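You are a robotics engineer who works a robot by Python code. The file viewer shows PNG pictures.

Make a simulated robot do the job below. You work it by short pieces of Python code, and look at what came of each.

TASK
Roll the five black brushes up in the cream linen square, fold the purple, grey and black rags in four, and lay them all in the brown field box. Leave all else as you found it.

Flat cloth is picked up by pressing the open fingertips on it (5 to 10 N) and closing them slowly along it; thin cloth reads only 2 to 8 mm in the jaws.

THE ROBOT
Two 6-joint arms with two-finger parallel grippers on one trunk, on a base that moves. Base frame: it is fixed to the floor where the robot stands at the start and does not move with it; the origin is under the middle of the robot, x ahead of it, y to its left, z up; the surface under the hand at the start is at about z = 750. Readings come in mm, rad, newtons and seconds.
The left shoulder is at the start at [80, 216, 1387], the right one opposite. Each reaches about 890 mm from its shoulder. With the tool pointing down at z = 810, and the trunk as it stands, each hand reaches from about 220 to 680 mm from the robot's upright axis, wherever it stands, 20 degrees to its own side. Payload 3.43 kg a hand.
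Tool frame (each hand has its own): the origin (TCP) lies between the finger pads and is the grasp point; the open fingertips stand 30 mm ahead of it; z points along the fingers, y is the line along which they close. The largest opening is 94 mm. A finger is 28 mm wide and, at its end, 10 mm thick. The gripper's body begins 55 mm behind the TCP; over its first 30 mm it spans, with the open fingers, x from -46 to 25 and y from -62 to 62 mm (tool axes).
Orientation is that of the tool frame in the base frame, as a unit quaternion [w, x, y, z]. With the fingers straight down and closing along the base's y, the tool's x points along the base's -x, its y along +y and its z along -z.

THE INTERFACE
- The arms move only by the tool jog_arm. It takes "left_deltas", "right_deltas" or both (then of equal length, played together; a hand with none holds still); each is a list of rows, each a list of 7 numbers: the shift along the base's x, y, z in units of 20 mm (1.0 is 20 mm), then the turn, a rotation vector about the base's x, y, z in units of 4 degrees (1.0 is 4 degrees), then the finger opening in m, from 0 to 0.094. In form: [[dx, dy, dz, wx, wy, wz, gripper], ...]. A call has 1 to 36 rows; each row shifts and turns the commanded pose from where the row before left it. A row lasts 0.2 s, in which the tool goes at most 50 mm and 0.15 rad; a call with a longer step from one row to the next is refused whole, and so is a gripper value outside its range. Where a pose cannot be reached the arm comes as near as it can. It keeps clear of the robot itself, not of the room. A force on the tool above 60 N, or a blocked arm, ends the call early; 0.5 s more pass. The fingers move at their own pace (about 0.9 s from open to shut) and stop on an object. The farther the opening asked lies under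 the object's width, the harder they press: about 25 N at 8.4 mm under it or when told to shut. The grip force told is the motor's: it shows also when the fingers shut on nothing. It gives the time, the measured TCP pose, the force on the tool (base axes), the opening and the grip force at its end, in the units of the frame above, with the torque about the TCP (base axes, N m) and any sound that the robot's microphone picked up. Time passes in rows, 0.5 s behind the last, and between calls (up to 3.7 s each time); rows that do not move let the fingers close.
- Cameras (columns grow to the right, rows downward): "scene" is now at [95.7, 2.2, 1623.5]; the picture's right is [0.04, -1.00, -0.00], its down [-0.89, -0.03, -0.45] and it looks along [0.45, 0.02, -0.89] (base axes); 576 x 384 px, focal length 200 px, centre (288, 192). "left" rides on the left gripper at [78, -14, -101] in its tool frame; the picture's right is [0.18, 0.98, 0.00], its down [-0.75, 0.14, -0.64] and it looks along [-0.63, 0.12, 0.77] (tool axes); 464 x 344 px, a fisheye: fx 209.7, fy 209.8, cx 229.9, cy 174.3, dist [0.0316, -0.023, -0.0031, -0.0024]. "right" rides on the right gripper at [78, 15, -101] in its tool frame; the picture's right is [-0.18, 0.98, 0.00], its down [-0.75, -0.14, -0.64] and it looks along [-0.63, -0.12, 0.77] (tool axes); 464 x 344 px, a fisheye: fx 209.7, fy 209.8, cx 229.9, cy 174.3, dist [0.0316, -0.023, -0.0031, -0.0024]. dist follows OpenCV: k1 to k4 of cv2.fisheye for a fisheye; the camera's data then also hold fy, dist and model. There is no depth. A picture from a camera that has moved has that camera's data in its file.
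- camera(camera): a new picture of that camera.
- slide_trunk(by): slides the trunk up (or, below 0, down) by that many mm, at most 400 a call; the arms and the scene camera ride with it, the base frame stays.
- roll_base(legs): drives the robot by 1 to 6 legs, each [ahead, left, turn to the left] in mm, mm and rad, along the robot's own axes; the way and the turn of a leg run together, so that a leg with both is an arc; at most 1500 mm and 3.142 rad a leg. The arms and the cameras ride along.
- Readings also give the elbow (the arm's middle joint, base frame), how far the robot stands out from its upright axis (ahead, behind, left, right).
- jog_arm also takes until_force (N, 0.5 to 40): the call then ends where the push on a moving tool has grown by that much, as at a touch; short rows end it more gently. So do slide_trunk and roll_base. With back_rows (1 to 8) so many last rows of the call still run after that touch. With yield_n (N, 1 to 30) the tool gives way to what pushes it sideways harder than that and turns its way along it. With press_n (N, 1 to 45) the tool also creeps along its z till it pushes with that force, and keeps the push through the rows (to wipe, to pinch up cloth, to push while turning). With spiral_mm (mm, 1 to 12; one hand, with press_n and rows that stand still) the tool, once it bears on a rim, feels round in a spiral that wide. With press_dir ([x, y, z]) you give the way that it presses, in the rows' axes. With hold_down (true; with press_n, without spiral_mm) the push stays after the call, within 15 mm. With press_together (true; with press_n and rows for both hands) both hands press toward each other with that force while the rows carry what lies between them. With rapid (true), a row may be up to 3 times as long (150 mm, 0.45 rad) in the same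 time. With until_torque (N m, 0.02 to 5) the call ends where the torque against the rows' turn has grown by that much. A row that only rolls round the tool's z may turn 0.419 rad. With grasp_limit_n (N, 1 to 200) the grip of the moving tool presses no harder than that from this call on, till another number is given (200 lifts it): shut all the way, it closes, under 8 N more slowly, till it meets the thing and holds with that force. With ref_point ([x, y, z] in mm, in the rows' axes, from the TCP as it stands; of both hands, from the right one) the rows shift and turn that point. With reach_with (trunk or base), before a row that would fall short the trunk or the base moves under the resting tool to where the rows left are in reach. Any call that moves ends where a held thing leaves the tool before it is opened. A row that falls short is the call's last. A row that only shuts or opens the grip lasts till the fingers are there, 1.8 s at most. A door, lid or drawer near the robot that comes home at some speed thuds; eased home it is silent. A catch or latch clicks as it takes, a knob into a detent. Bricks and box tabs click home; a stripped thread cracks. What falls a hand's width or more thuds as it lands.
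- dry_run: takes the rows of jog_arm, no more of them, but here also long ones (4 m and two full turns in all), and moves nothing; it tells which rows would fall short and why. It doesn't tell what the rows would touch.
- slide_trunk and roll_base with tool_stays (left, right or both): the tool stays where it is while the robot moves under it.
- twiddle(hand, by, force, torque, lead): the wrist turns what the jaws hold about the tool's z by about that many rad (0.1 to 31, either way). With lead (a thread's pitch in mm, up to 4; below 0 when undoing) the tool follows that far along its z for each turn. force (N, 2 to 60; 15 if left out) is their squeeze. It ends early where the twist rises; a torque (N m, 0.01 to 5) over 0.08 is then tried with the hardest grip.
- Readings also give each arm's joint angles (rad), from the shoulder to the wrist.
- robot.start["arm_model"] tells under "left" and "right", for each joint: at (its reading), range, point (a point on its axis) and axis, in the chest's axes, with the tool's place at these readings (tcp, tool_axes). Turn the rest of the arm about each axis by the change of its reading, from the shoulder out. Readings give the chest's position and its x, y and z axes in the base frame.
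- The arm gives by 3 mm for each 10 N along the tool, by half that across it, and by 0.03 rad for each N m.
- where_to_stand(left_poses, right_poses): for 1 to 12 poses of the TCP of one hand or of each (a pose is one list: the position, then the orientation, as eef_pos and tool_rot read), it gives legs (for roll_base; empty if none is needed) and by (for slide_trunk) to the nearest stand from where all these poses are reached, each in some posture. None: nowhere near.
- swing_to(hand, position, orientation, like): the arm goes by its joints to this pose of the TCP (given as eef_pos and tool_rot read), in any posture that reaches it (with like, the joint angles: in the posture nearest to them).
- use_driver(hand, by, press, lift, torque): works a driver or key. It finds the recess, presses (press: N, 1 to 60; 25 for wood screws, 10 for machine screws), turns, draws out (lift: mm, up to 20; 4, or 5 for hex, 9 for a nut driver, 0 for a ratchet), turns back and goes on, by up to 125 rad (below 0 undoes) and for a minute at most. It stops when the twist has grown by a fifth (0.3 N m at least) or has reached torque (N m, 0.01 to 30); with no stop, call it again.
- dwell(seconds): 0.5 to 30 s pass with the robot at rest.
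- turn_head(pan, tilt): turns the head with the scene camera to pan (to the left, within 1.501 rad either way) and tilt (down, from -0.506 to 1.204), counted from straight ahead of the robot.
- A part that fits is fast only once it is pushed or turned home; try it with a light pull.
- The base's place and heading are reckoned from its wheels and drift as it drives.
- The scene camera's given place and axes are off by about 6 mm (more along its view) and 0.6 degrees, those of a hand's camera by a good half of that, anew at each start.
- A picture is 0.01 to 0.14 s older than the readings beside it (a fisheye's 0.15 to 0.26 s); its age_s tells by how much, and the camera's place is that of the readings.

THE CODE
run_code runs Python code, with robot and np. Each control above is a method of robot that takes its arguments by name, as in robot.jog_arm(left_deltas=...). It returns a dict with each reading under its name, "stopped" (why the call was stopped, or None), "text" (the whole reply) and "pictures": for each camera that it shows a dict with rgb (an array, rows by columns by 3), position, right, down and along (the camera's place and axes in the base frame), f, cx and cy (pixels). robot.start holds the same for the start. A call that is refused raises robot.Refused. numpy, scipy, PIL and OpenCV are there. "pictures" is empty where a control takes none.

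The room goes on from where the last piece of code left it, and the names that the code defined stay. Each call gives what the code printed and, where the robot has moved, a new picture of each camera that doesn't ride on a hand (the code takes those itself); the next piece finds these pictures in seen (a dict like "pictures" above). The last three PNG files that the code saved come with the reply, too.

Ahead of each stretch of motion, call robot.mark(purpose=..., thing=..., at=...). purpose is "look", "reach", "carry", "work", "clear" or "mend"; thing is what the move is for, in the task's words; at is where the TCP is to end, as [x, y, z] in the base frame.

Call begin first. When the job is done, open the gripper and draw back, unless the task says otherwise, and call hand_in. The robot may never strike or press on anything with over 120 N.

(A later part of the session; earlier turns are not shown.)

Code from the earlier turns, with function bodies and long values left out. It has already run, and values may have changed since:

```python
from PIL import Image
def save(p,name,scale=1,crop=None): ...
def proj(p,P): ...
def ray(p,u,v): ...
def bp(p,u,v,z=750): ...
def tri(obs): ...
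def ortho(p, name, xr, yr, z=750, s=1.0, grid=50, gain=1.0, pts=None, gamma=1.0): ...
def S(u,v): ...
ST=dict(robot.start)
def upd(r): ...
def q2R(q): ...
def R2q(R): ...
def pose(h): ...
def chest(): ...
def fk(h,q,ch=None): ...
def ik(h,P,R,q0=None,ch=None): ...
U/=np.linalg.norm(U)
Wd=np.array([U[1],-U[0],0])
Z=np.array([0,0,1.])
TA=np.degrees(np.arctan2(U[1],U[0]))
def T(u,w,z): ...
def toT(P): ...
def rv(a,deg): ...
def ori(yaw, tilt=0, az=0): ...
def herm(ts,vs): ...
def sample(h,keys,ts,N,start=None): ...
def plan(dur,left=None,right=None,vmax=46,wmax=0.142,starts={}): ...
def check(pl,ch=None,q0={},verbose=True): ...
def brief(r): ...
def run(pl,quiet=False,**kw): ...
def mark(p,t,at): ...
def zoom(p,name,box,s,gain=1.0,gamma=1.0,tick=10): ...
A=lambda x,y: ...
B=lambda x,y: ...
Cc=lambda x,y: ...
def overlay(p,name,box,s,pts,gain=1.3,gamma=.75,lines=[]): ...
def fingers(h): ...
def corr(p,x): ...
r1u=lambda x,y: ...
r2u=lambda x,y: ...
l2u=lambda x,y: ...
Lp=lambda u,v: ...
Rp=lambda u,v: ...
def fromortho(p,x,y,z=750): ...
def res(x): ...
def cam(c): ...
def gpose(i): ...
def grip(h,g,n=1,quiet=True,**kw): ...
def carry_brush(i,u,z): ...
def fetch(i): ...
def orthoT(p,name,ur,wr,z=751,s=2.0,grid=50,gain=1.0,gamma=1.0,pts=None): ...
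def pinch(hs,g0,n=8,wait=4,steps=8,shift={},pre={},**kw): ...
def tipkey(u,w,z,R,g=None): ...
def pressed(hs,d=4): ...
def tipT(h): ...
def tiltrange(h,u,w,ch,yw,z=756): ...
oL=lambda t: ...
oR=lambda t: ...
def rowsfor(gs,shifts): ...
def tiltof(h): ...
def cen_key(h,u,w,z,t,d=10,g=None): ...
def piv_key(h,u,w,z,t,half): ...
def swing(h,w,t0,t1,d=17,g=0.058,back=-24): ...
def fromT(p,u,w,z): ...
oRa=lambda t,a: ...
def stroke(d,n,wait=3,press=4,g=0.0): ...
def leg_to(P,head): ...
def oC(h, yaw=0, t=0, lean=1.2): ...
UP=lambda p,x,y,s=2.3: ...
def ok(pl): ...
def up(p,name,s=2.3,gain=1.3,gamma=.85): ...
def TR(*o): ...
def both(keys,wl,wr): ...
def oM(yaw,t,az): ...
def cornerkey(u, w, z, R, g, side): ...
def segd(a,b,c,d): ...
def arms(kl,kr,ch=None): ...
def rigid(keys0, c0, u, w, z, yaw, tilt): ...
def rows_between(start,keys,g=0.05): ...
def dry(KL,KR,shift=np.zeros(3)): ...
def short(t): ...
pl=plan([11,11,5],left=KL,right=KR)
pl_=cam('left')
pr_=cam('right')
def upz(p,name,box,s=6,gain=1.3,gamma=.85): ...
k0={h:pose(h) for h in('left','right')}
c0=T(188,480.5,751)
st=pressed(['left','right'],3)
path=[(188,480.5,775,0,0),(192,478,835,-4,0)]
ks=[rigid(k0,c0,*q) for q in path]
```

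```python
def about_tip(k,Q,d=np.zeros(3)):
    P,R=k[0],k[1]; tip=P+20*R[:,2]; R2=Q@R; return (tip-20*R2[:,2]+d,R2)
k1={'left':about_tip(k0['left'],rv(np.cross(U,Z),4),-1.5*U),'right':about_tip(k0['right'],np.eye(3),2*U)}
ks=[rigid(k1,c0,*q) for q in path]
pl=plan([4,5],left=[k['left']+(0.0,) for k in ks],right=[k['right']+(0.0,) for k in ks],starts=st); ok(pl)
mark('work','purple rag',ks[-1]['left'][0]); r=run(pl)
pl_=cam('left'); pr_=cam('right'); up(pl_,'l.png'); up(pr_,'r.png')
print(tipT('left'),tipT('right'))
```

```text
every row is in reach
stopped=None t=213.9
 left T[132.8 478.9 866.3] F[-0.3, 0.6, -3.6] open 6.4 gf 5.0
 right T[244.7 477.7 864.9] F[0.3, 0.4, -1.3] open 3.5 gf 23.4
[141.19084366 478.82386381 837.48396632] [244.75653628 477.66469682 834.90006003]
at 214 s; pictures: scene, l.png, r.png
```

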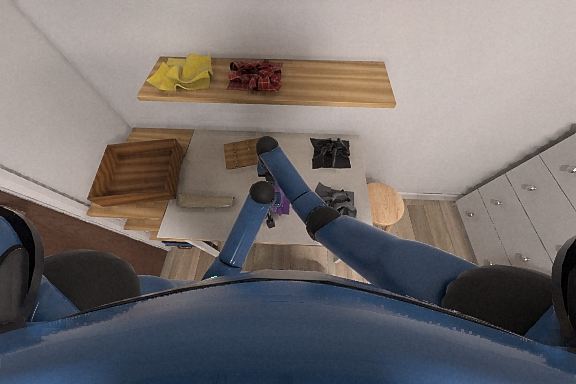

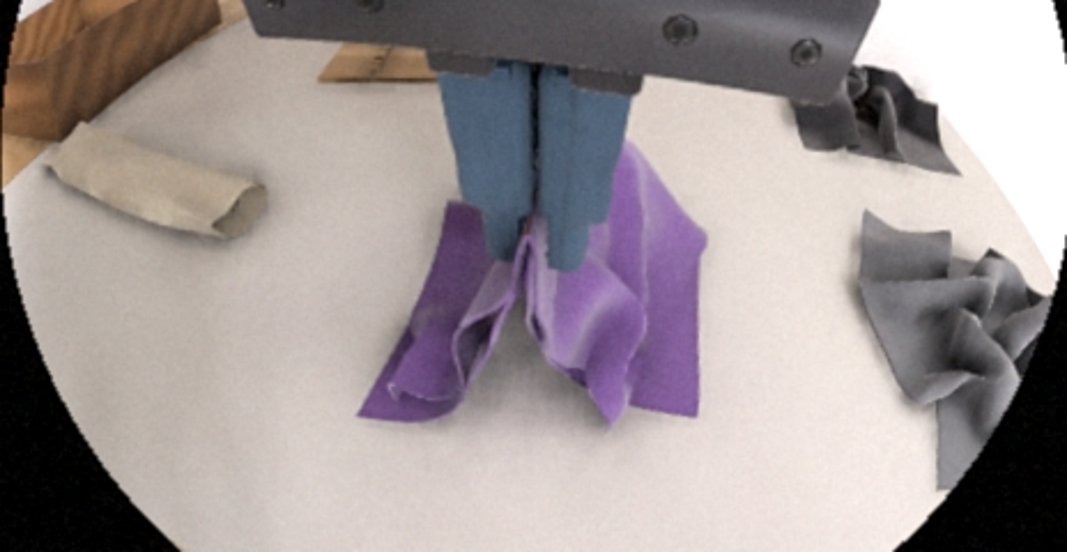

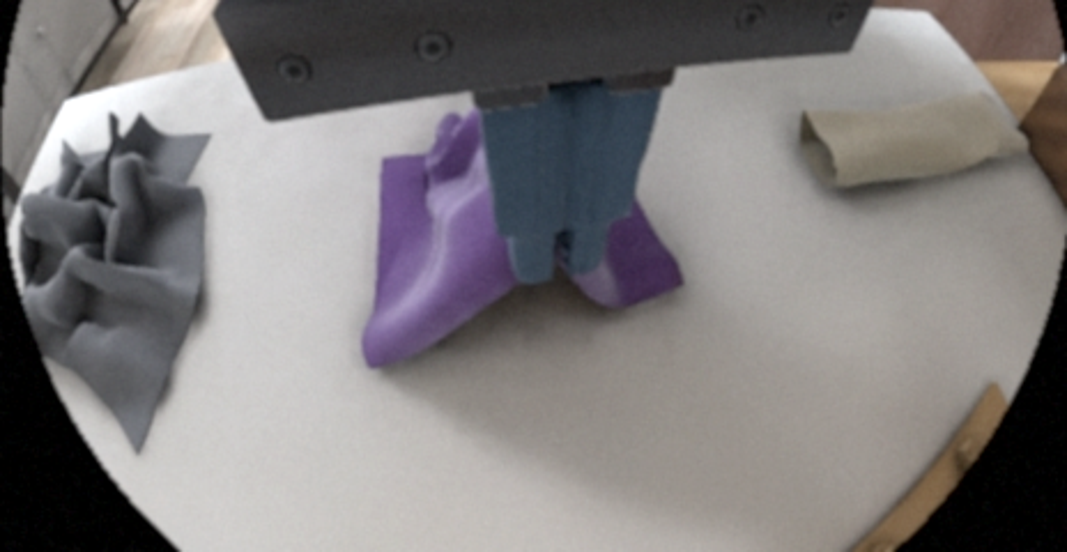

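```python
wf=385
path=[(205,470,880,-14,0),(245,440,905,-50,2),(285,400,908,-85,6),(292,wf,905,-95,10)]
ks=[rigid(k1,c0,*q) for q in path]
pl=plan([4,7,7,3],left=[k['left']+(0.0,) for k in ks],right=[k['right']+(0.0,) for k in ks]); check(pl); ok(pl)
mark('work','purple rag',ks[-1]['left'][0]); r=run(pl)
pl_=cam('left'); pr_=cam('right'); up(pl_,'l.png'); up(pr_,'r.png'); p=cam('scene'); zoom(p,'s.png',(170,110,350,240),5,gain=1.2)
print(tipT('left'),tipT('right'))
```

```text
left rows 21 ikerr 0.0 shelf 69 elbow z 1003 maxdq 0.13 q5min 1.62 qend [ 0.17  0.37  0.    1.6   0.32 -1.84 -1.65]
right rows 21 ikerr 0.0 shelf 50 elbow z 1084 maxdq 0.1 q5min 1.63 qend [-0.64  0.68  0.    1.09 -0.11 -1.63 -0.94]
every row is in reach
stopped=None t=218.7
 left T[286.2 326.2 937.4] F[-2.0, -0.6, -3.1] open 6.0 gf 3.7
 right T[285.9 437.6 935.2] F[-0.1, -1.3, -0.3] open 3.2 gf 22.8
[290.95580523 334.40437418 908.94270265] [291.26870459 437.4461014  905.69308322]
at 219 s; pictures: scene, l.png, r.png, s.png
```

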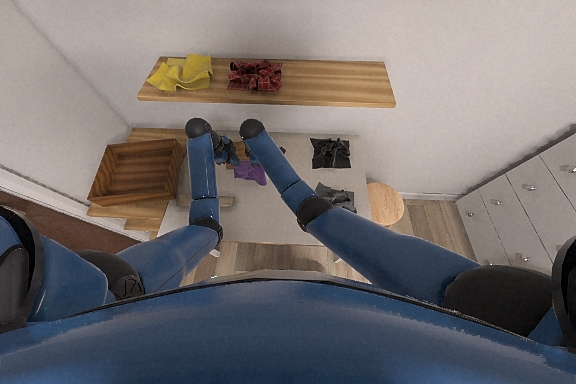

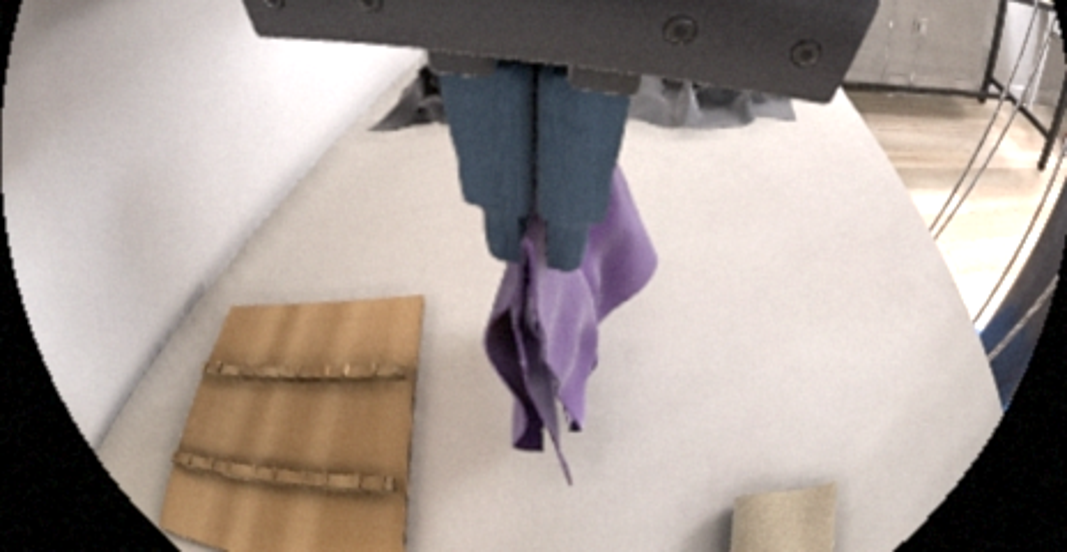

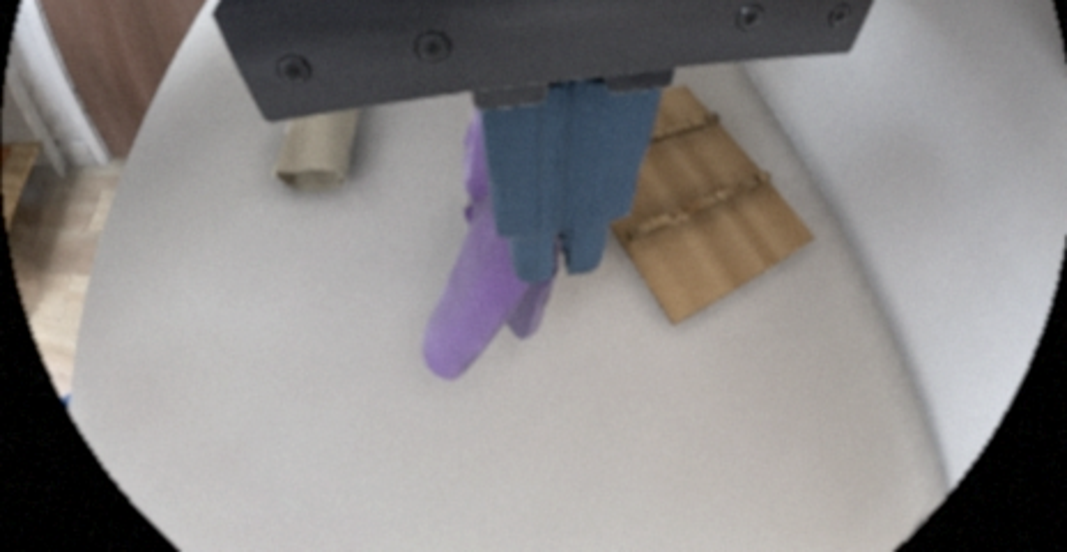

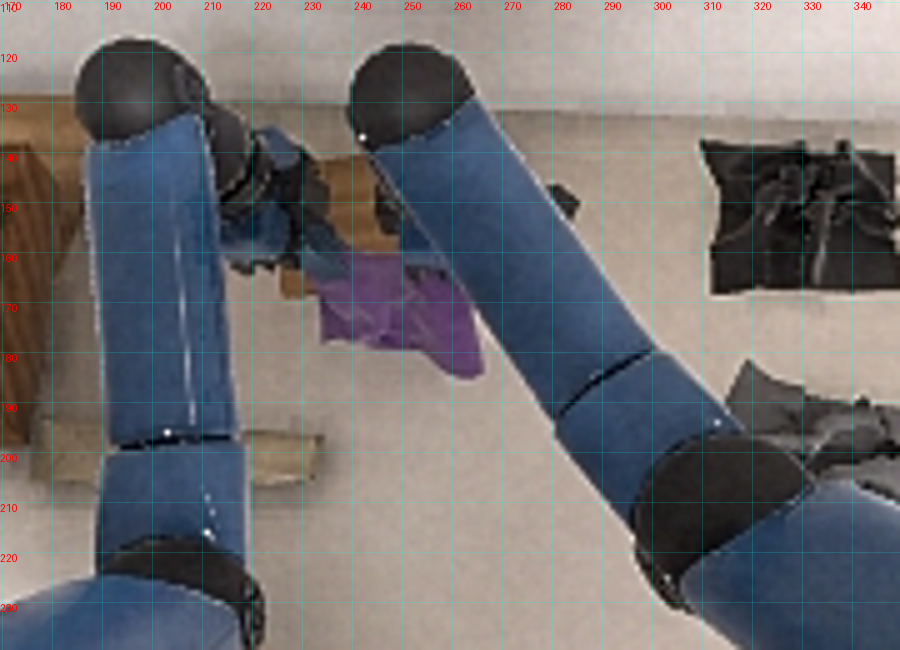

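```python
upz(pl_,'l.png',(190,50,310,220),6); upz(pr_,'r.png',(170,30,290,180),6)
```

```text
at 219 s; pictures: l.png, r.png
```

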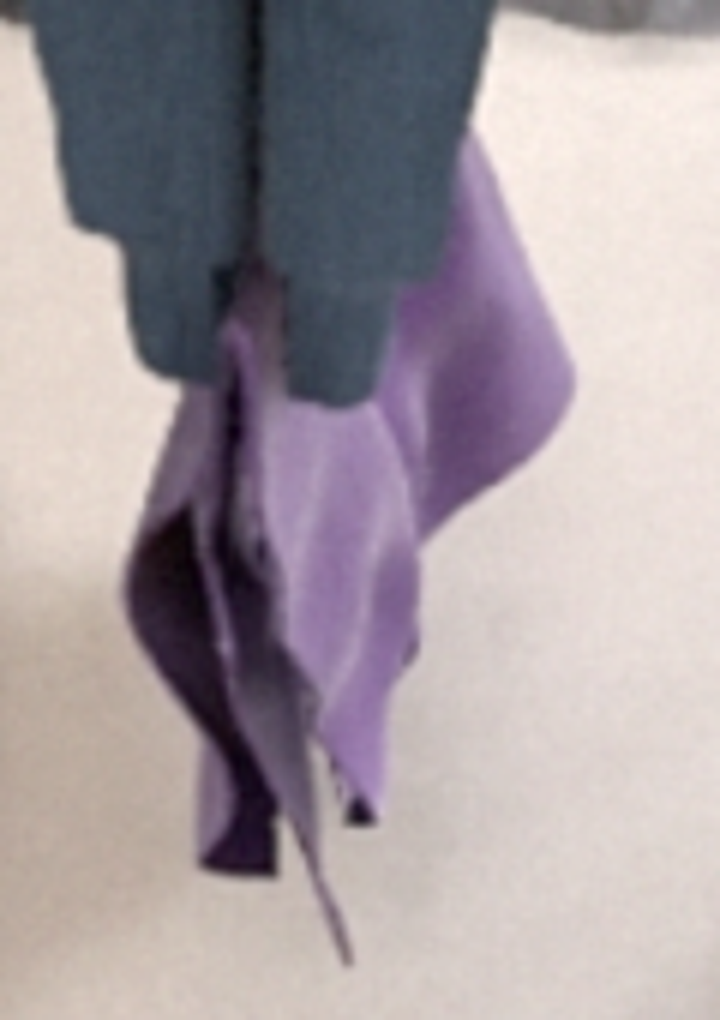

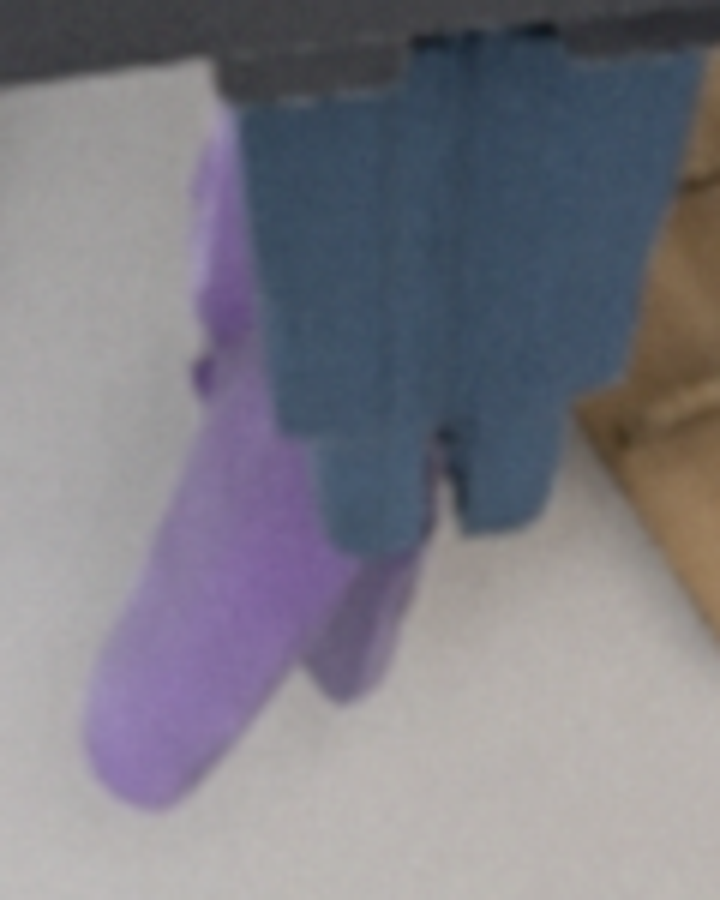

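```python
print('near flap fold corner',TR(UP(pl_,652,275),UP(pr_,445,372),(p,262.5,184.5)))
print(TR(UP(pl_,652,275),UP(pr_,445,372)))
print('inner corner',TR(UP(pl_,570,484),(p,234,177.5)))
for z in (770,780,790,800): print(z,toT(bp(*UP(pl_,570,484),z)).round(),toT(bp(*UP(pl_,528,448),z)).round(),toT(bp(*UP(pl_,575,430),z)).round(),toT(bp(*UP(pr_,522,336),z)).round())
```

```text
near flap fold corner (array([257.3, 432.8, 782.1]), [5.0, 8.9, 8.1])
(array([256.4, 439.2, 774.9]), [4.4, 4.4])
inner corner (array([282.2, 290.6, 799.7]), [0.3, 0.3])
770 [285. 300. 770.] [309. 317. 770.] [287. 330. 770.] [307. 422. 770.]
780 [284. 297. 780.] [307. 313. 780.] [286. 326. 780.] [304. 425. 780.]
790 [283. 293. 790.] [305. 309. 790.] [285. 321. 790.] [302. 428. 790.]
800 [282. 290. 800.] [303. 305. 800.] [284. 317. 800.] [300. 432. 800.]
at 219 s; pictures: none, as the robot has not moved
```

```python
path=[(268,393,879,-95,20),(220,399,869,-95,25),(172,401,845,-95,27),(125,401,802,-95,27),(96,401,766,-95,27)]
ks=[rigid(k1,c0,*q) for q in path]
pl=plan([3.5,4,4,4.5,4.5],left=[k['left']+(0.0,) for k in ks],right=[k['right']+(0.0,) for k in ks]); check(pl); ok(pl)
mark('work','purple rag',ks[-1]['left'][0]); r=run(pl)
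pl_=cam('left'); pr_=cam('right'); up(pl_,'l.png'); up(pr_,'r.png'); p=cam('scene'); zoom(p,'s.png',(170,130,350,260),5,gain=1.2)
print(tipT('left'),tipT('right'))
```

```text
left rows 20 ikerr 0.0 shelf 70 elbow z 1003 maxdq 0.07 q5min 1.22 qend [ 0.31 -0.38  0.    1.93  0.44 -1.22 -2.02]
right rows 20 ikerr 0.0 shelf 74 elbow z 1009 maxdq 0.08 q5min 1.34 qend [-1.03  0.08  0.    1.5  -0.42 -1.34 -0.49]
right hand would fall short: row 18, 19, 20 (row 18: the arm would meet the robot's body; short by 10.0 mm and 0.0 rad; no clear posture reaches the last pose from here; it does with the base 0.0 mm ahead and 100.0 to the left; it does with the tool turned by [0.035, 0.262, 0.0] rad about the base axes; with reach_with the robot looks for a place from which the rows are in reach)
Traceback (most recent call last):
  File "code84", line 3, in <module>
    pl=plan([3.5,4,4,4.5,4.5],left=[k['left']+(0.0,) for k in ks],right=[k['right']+(0.0,) for k in ks]); check(pl); ok(pl)
                                                                                                                     ~~^^^^
  File "code61", line 5, in ok
    t=robot.dry_run(**{h+'_deltas':o[0][:36] for h,o in pl.items()})['text']; print(t); assert 'every row' in t
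                                                                                               ^^^^^^^^^^^^^^^^
AssertionError
at 219 s; pictures: scene
```

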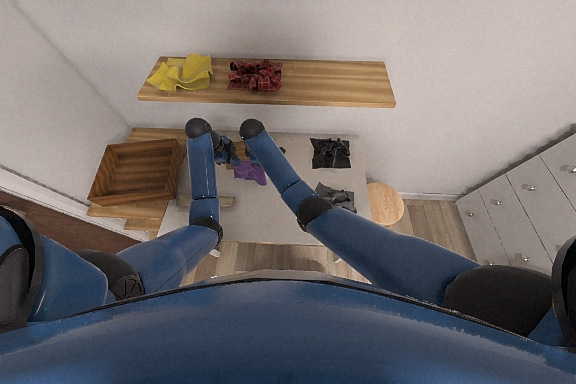

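```python
path=[(272,393,879,-95,19),(228,399,869,-95,23),(186,401,845,-95,24),(145,401,802,-95,24),(120,401,766,-95,24)]
ks=[rigid(k1,c0,*q) for q in path]
pl=plan([3.5,4,4,4.5,4.5],left=[k['left']+(0.0,) for k in ks],right=[k['right']+(0.0,) for k in ks]); check(pl); ok(pl)
mark('work','purple rag',ks[-1]['left'][0]); r=run(pl)
pl_=cam('left'); pr_=cam('right'); up(pl_,'l.png'); up(pr_,'r.png'); p=cam('scene'); zoom(p,'s.png',(170,130,350,260),5,gain=1.2)
print(tipT('left'),tipT('right'))
```

```text
left rows 20 ikerr 0.0 shelf 70 elbow z 1003 maxdq 0.07 q5min 1.29 qend [ 0.27 -0.29  0.    1.88  0.4  -1.29 -1.94]
right rows 20 ikerr 0.0 shelf 74 elbow z 1013 maxdq 0.07 q5min 1.35 qend [-0.95  0.14  0.    1.45 -0.35 -1.35 -0.58]
every row is in reach
stopped=None t=223.7
 left T[106.4 342.9 796.6] F[0.4, 1.0, 0.9] open 5.8 gf 3.7
 right T[107.  453.4 794.3] F[1.0, -0.2, 0.5] open 3.2 gf 23.0
[117.75120812 351.40008477 770.14983058] [119.36414596 453.61747957 766.96465228]
at 224 s; pictures: scene, l.png, r.png, s.png
```

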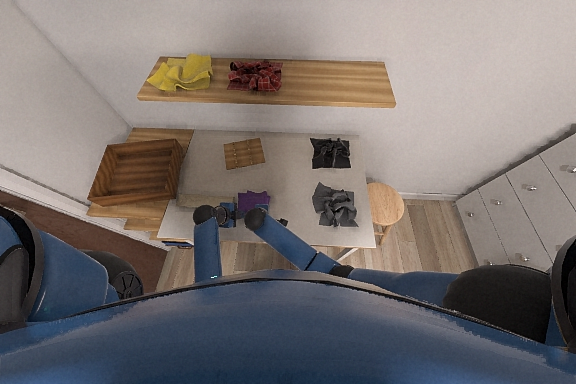

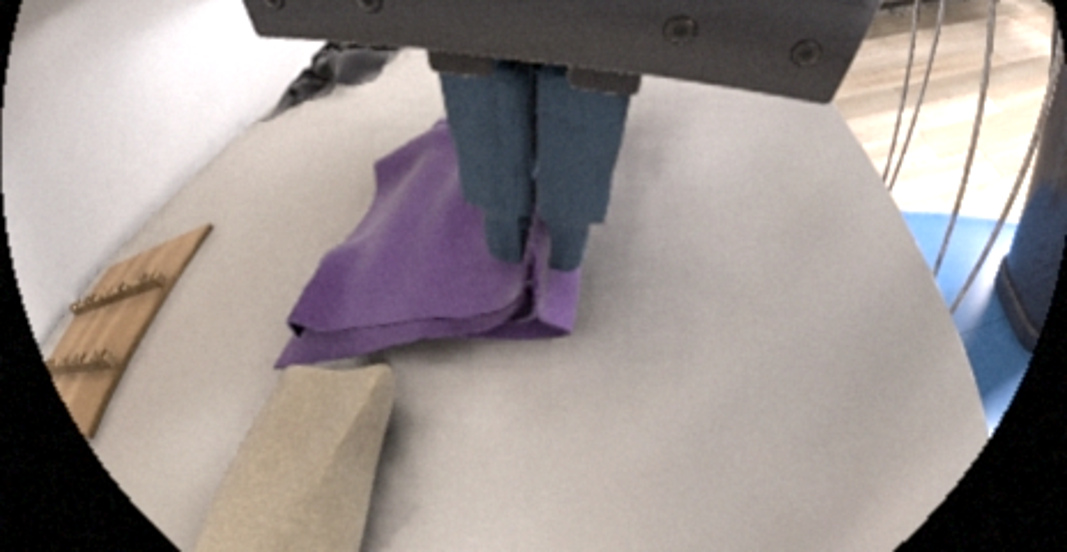

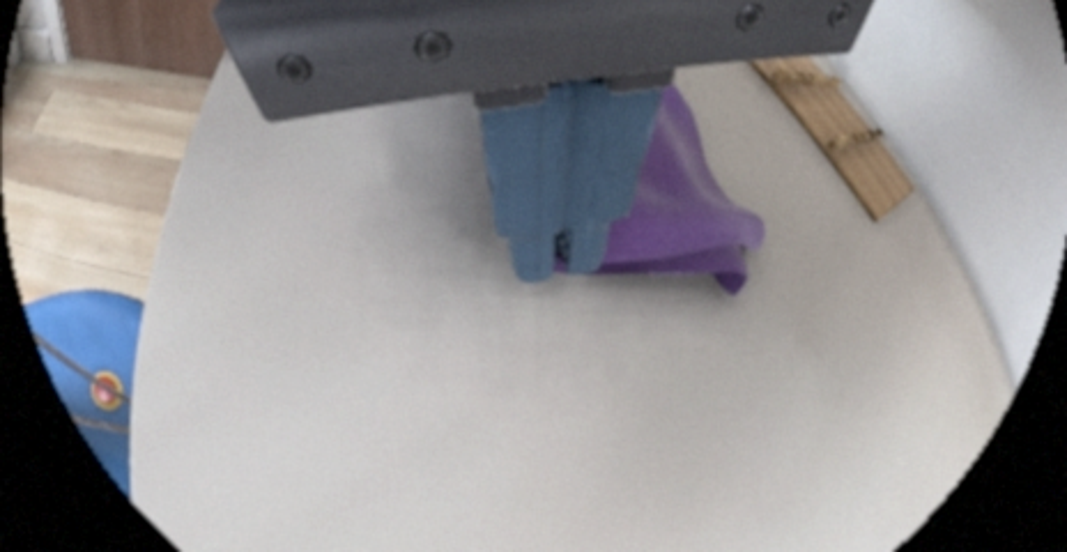

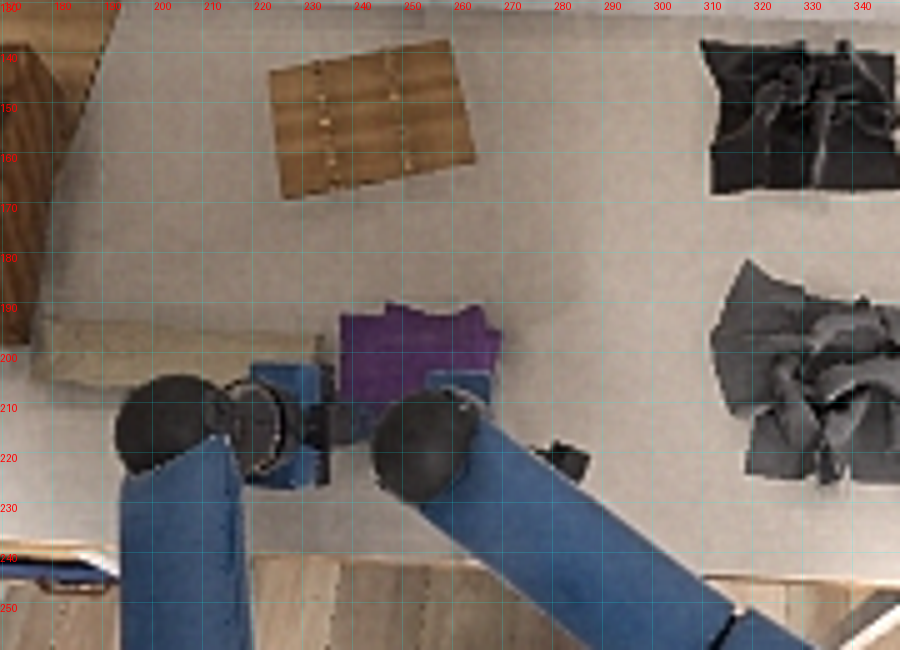

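```python
upz(pl_,'l.png',(110,40,270,170),6); upz(pr_,'r.png',(200,30,350,140),6)
a=orthoT(pl_,None,(60,280),(280,500),z=755,s=2.4,gain=1.4); b=orthoT(pr_,None,(60,280),(280,500),z=755,s=2.4,gain=1.4); c=orthoT(p,None,(60,280),(280,500),z=757,s=2.4,gain=1.4)
def hcat(ims,name):
    im=Image.new('RGB',(sum(i.width for i in ims),max(i.height for i in ims))); x=0
    for i in ims: im.paste(i,(x,0)); x+=i.width
    im.save(name)
hcat([a,c,b],'o.png')
```

```text
at 224 s; pictures: l.png, r.png, o.png
```

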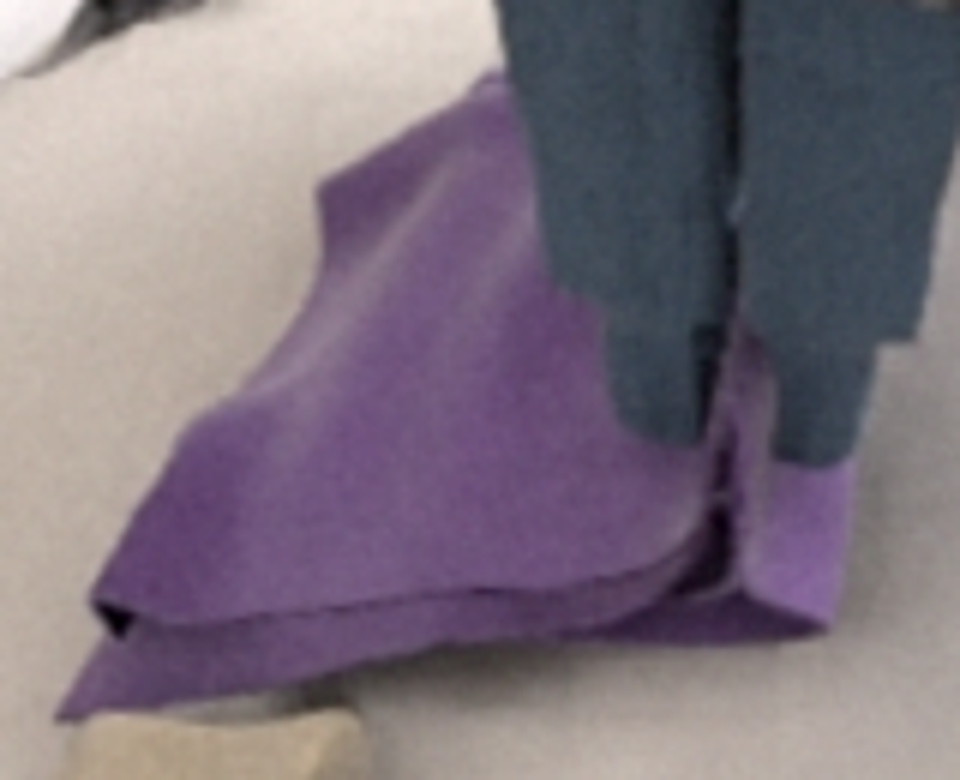

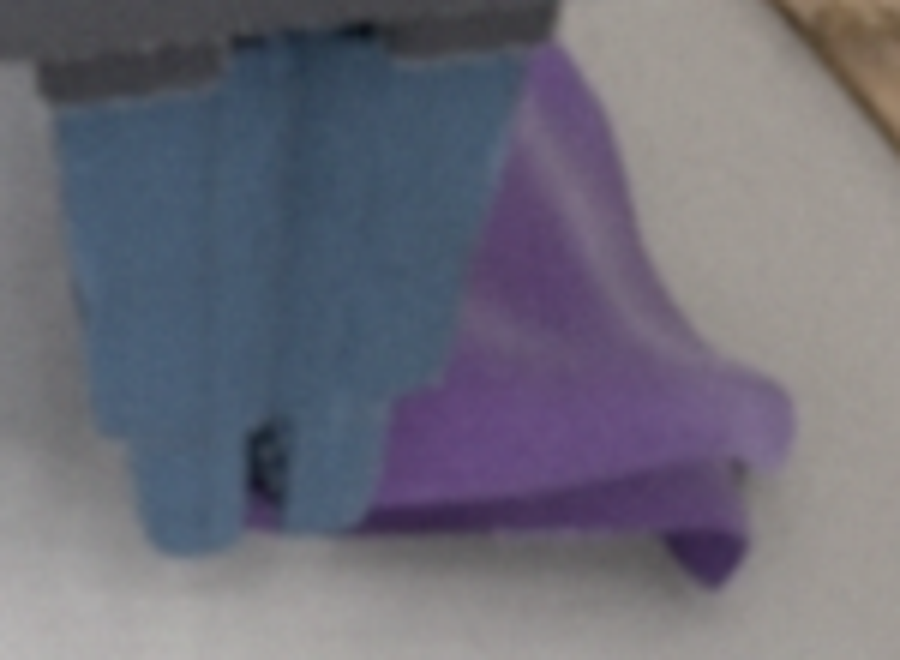

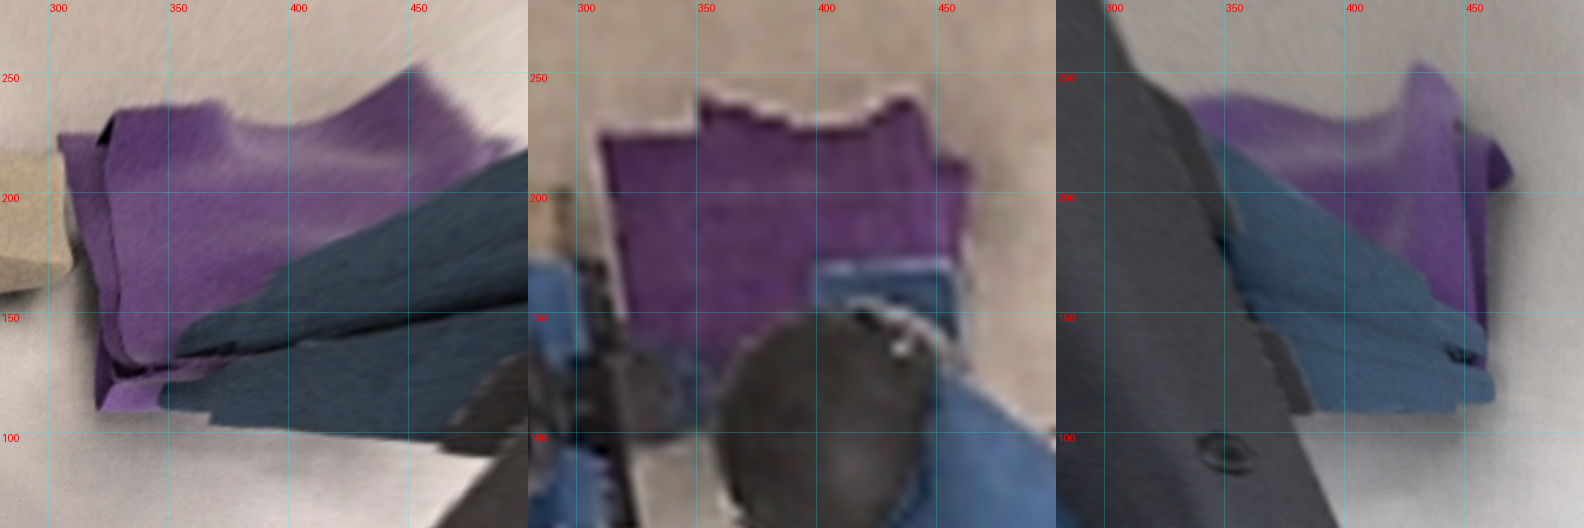

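```python
kl=pose('left'); kr=pose('right'); AX=np.cross(U,Z)
def mv(k,du,dw,dz,dt=0,g=None):
    P,R=k[0],k[1]; tip=P+30*R[:,2]; R2=rv(AX,dt)@R; return (tip+du*U+dw*Wd+dz*Z-30*R2[:,2],R2,g)
KL=[mv(kl,-20,0,0,4,0.0),mv(kl,-24,0,3,5,0.016),mv(kl,-28,0,10,5,0.032),mv(kl,-36,0,35,2,0.04),mv(kl,-32,10,85,-8,0.044)]
KR=[mv(kr,-13,0,0,-2,0.0),mv(kr,-16,0,3,-2,0.016),mv(kr,-19,0,10,-3,0.032),mv(kr,-24,4,35,-6,0.04),mv(kr,-20,30,85,-12,0.044)]
pl=plan([3,3,3,3,4],left=KL,right=KR); check(pl); ok(pl)
print(np.array(pl['left'][0])[:,6].round(3))
```

```text
left rows 16 ikerr 0.0 shelf 300 elbow z 1009 maxdq 0.11 q5min 1.2 qend [ 0.23 -0.29  0.    2.18  0.34 -1.69 -1.76]
right rows 16 ikerr 0.0 shelf 276 elbow z 1012 maxdq 0.07 q5min 1.35 qend [-0.85  0.14  0.    1.77 -0.17 -1.76 -0.76]
every row is in reach
[0.    0.    0.    0.016 0.016 0.016 0.032 0.032 0.032 0.04  0.04  0.04
 0.044 0.044 0.044 0.044]
at 224 s; pictures: scene
```

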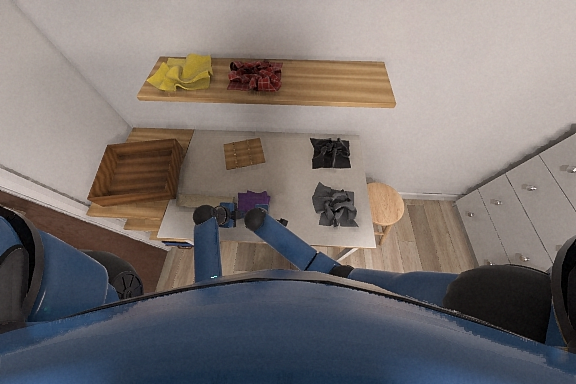

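```python
mark('clear','purple rag',KL[-1][0]); r=run(pl)
pl_=cam('left'); pr_=cam('right'); up(pl_,'l.png'); up(pr_,'r.png'); p=cam('scene')
a=orthoT(pl_,None,(60,280),(280,500),z=755,s=2.4,gain=1.4); b=orthoT(pr_,None,(60,280),(280,500),z=755,s=2.4,gain=1.4); c=orthoT(p,None,(60,280),(280,500),z=757,s=2.4,gain=1.4)
hcat([a,c,b],'o.png')
```

```text
stopped=None t=227.4
 left T[ 77.9 352.4 883.3] F[-1.5, -0.3, -1.8] open 43.7 gf 0.1
 right T[ 92.4 483.9 881.8] F[0.5, 1.3, 0.6] open 44.4 gf 0.1
at 227 s; pictures: scene, l.png, r.png, o.png
```

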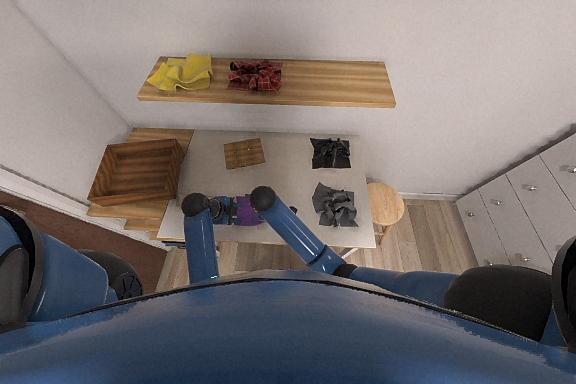

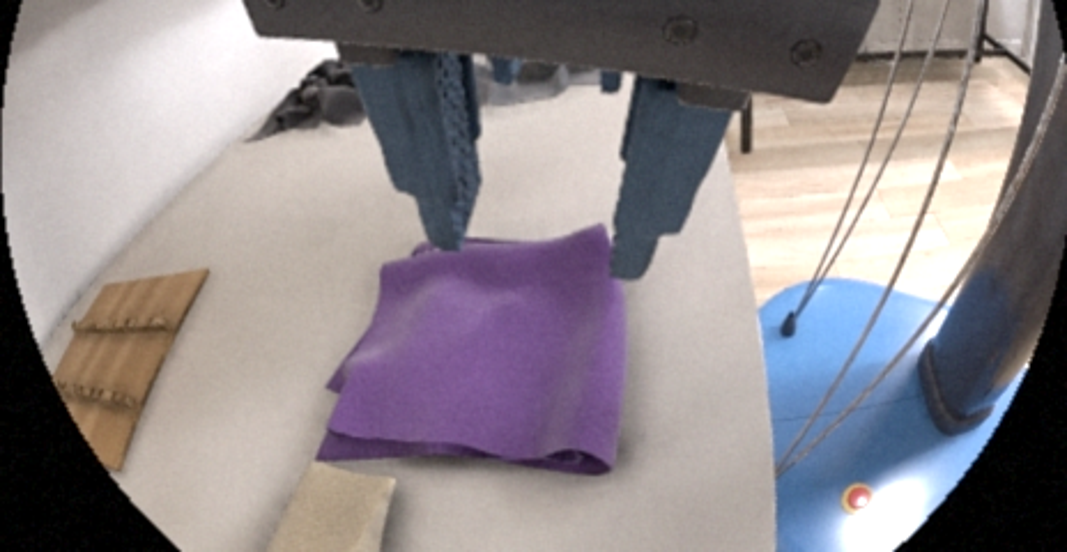

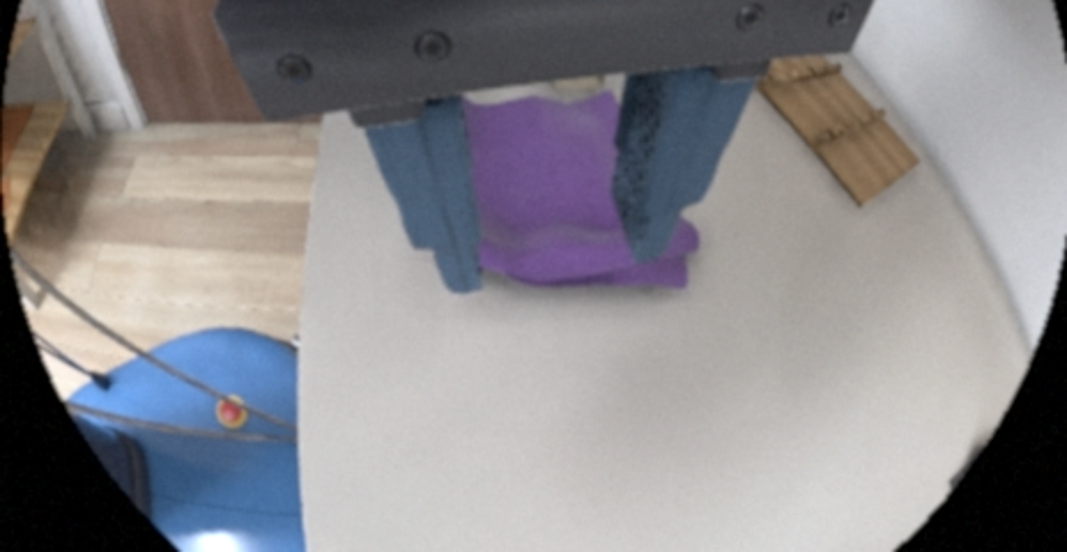

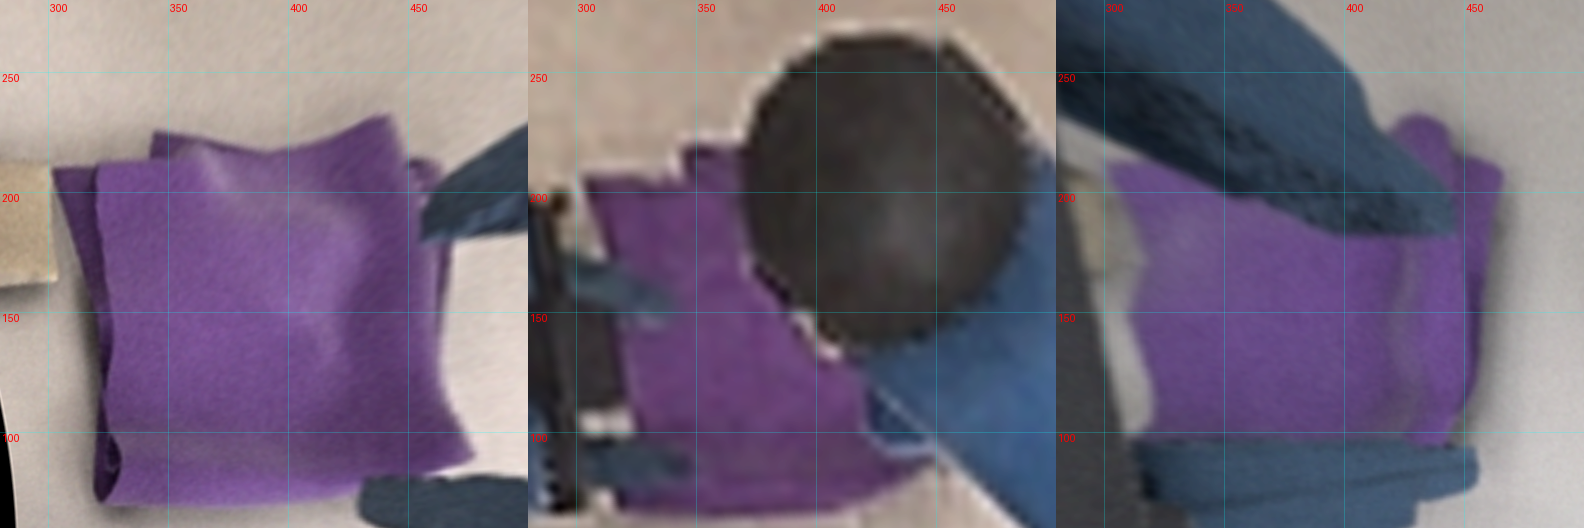

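```python
orthoT(p,'o1.png',(40,620),(620,940),z=753,s=2.0,gain=1.5,gamma=.8)
zoom(p,'s.png',(300,170,370,240),12,gain=1.5,gamma=.9,tick=10)
```

```text
at 227 s; pictures: o1.png, s.png
```

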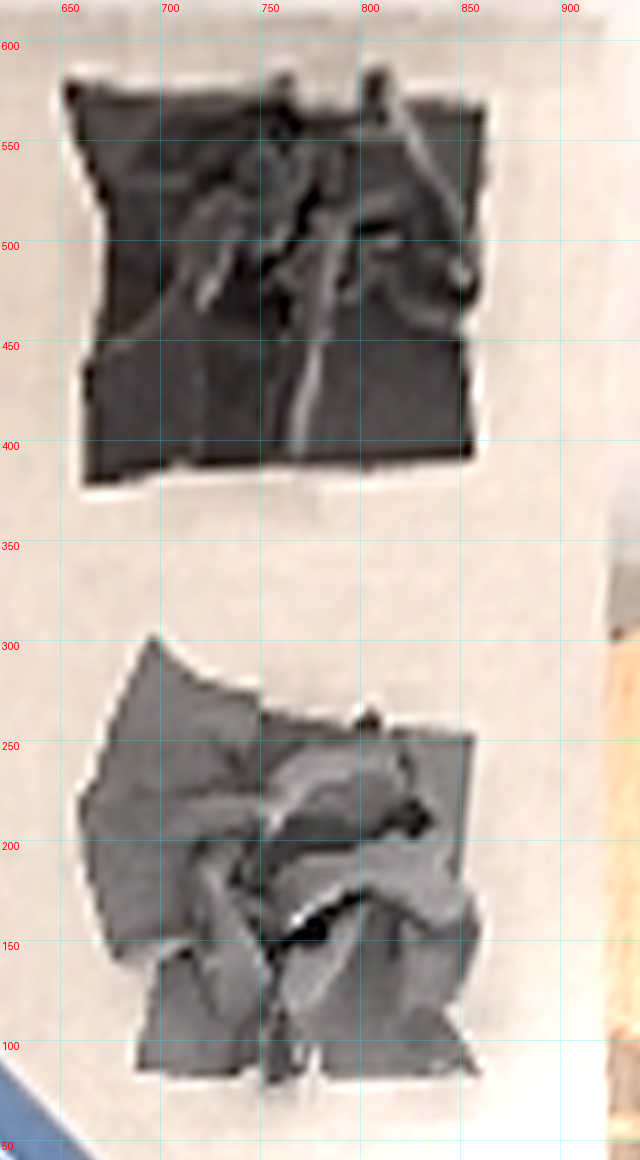

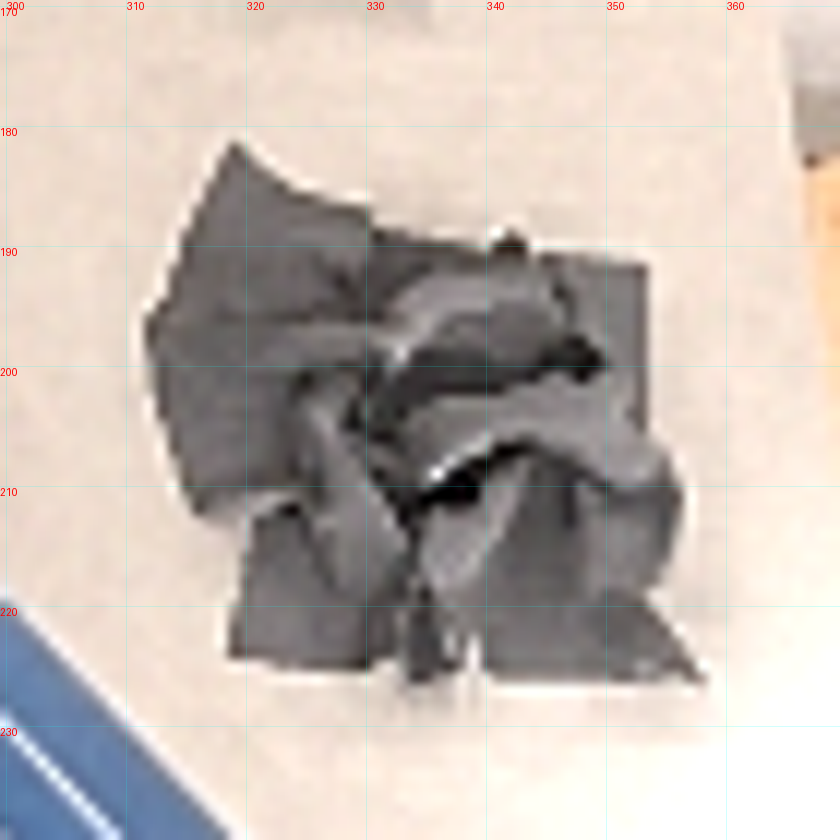

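```python
mark('reach','grey rag',pose('left')[0]+134*Wd)
r=upd(robot.roll_base(legs=[leg_to(T(-291,700,0),TA)])); brief(r); print(ST['robot x, y, heading'],toT(chest()[0]))
KL=[tipkey(92,590,850,oM(-45,10,20),.044),tipkey(92,698,815,oC('left',0,0,3),.044)]
KR=[tipkey(98,745,858,oM(45,5,0),.044),tipkey(90,846,815,oC('right',0,0,3),.044)]
pl=plan([8,8],left=KL,right=KR); check(pl); ok(pl)
r=run(pl)
pl_=cam('left'); pr_=cam('right'); up(pl_,'l.png'); up(pr_,'r.png')
a=orthoT(pl_,None,(40,220),(650,900),z=752,s=3,gain=1.4); b=orthoT(pr_,None,(40,220),(650,900),z=752,s=3,gain=1.4); hcat([a,b],'o.png')
```

```text
stopped=None t=228.6
 left T[ 77.4 492.7 883.9] F[-0.7, -2.1, -1.5] open 43.7 gf 0.0
 right T[ 91.6 624.1 881.7] F[2.4, -1.3, 1.4] open 44.4 gf 0.2
[-114.6, -572.1, -0.144] [-292.43497815  709.11823666 1367.        ]
left rows 17 ikerr 0.0 shelf 240 elbow z 1004 maxdq 0.21 q5min 1.63 qend [-0.57  0.02  0.    1.81  0.05 -1.79  0.58]
right rows 17 ikerr 0.0 shelf 240 elbow z 1002 maxdq 0.08 q5min 1.76 qend [-0.21 -0.12  0.    1.95  0.05 -1.82  0.22]
every row is in reach
stopped=None t=232.4
 left T[ 91.8 693.2 844.1] F[0.8, 1.3, -2.3] open 43.7 gf 0.0
 right T[ 90.1 844.3 844.9] F[1.3, -1.1, -0.6] open 44.4 gf 0.0
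at 232 s; pictures: scene, l.png, r.png, o.png
```

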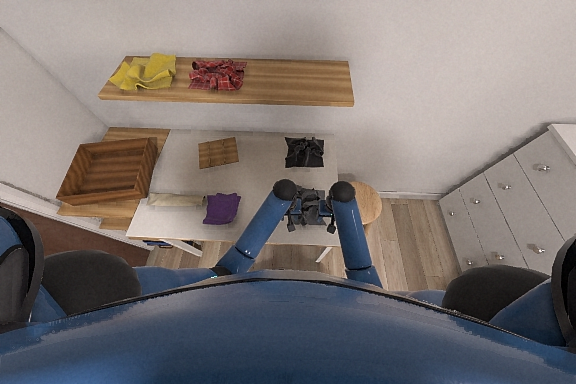

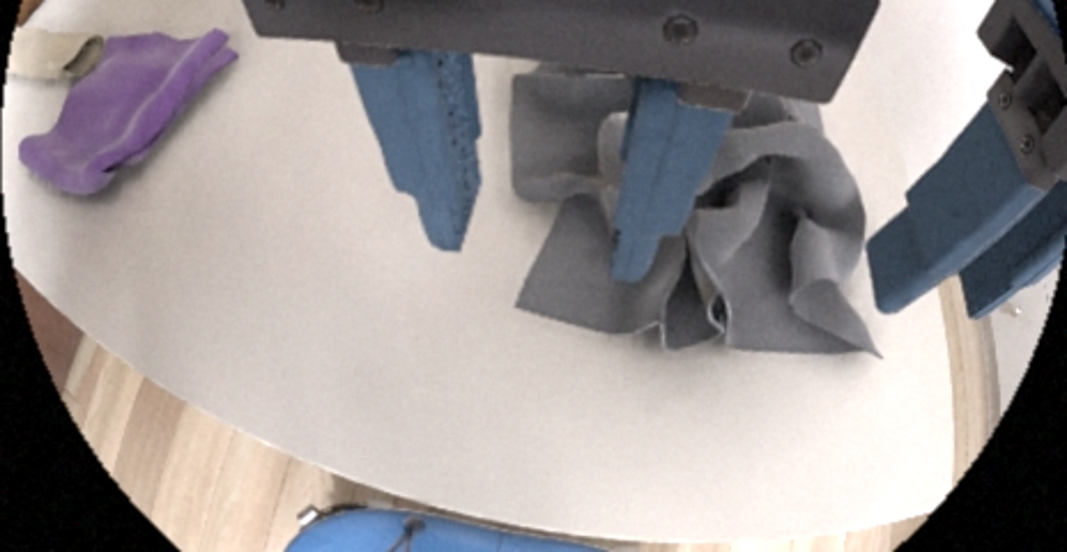

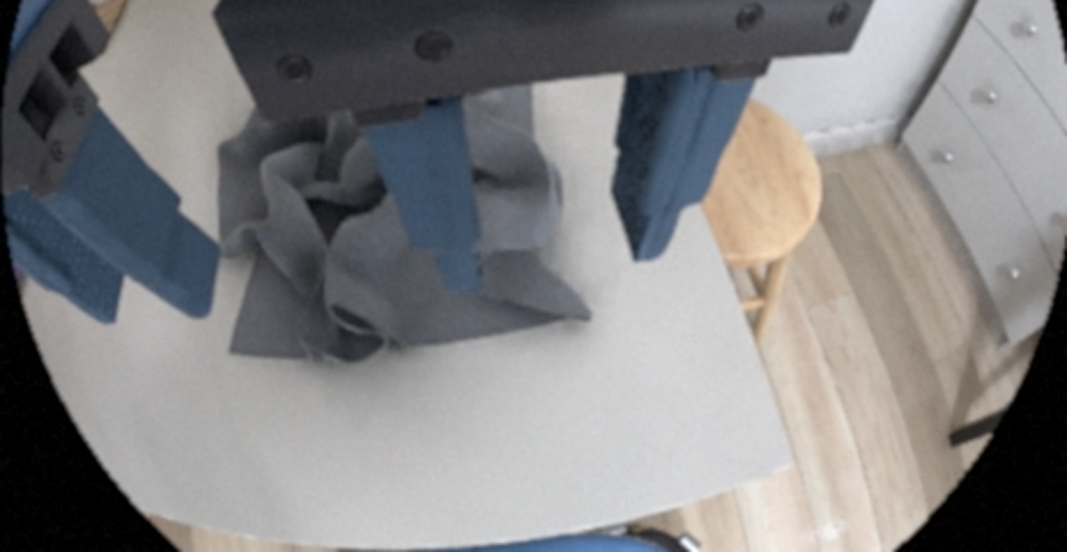

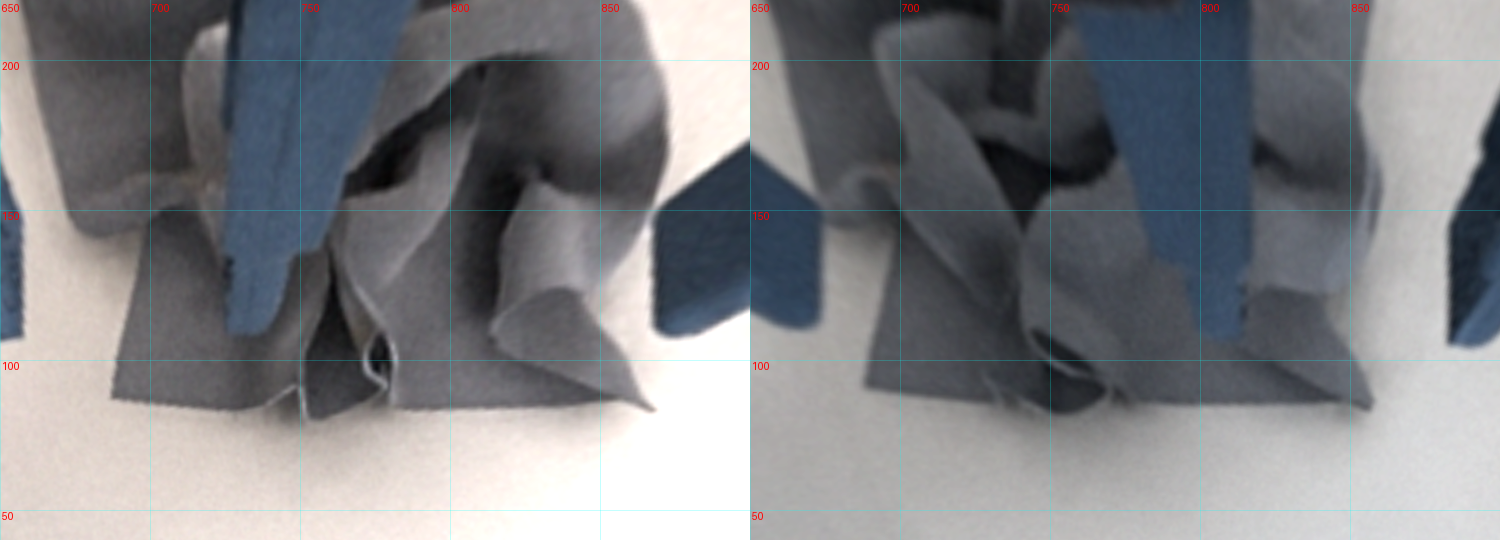

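```python
upz(pl_,'l.png',(310,70,400,170),9,gain=1.6); upz(pr_,'r.png',(180,70,270,170),9,gain=1.8)
print('NR tip',TR(UP(pl_,881,357),UP(pr_,591,318)))
print('NL',TR(UP(pl_,516,306),UP(pr_,231,352)))
print('flap tip',TR(UP(pl_,792,298),UP(pr_,478,293)))
print('flap valley',TR(UP(pl_,836,281),UP(pr_,538,252)))
```

```text
NR tip (array([ 79.3, 855.5, 765.4]), [0.4, 0.4])
NL (array([ 90.8, 687.2, 748.7]), [1.6, 1.6])
flap tip (array([106.7, 812.3, 755.7]), [2.7, 2.7])
flap valley (array([121.2, 841.6, 753.2]), [1.6, 1.6])
at 232 s; pictures: l.png, r.png
```

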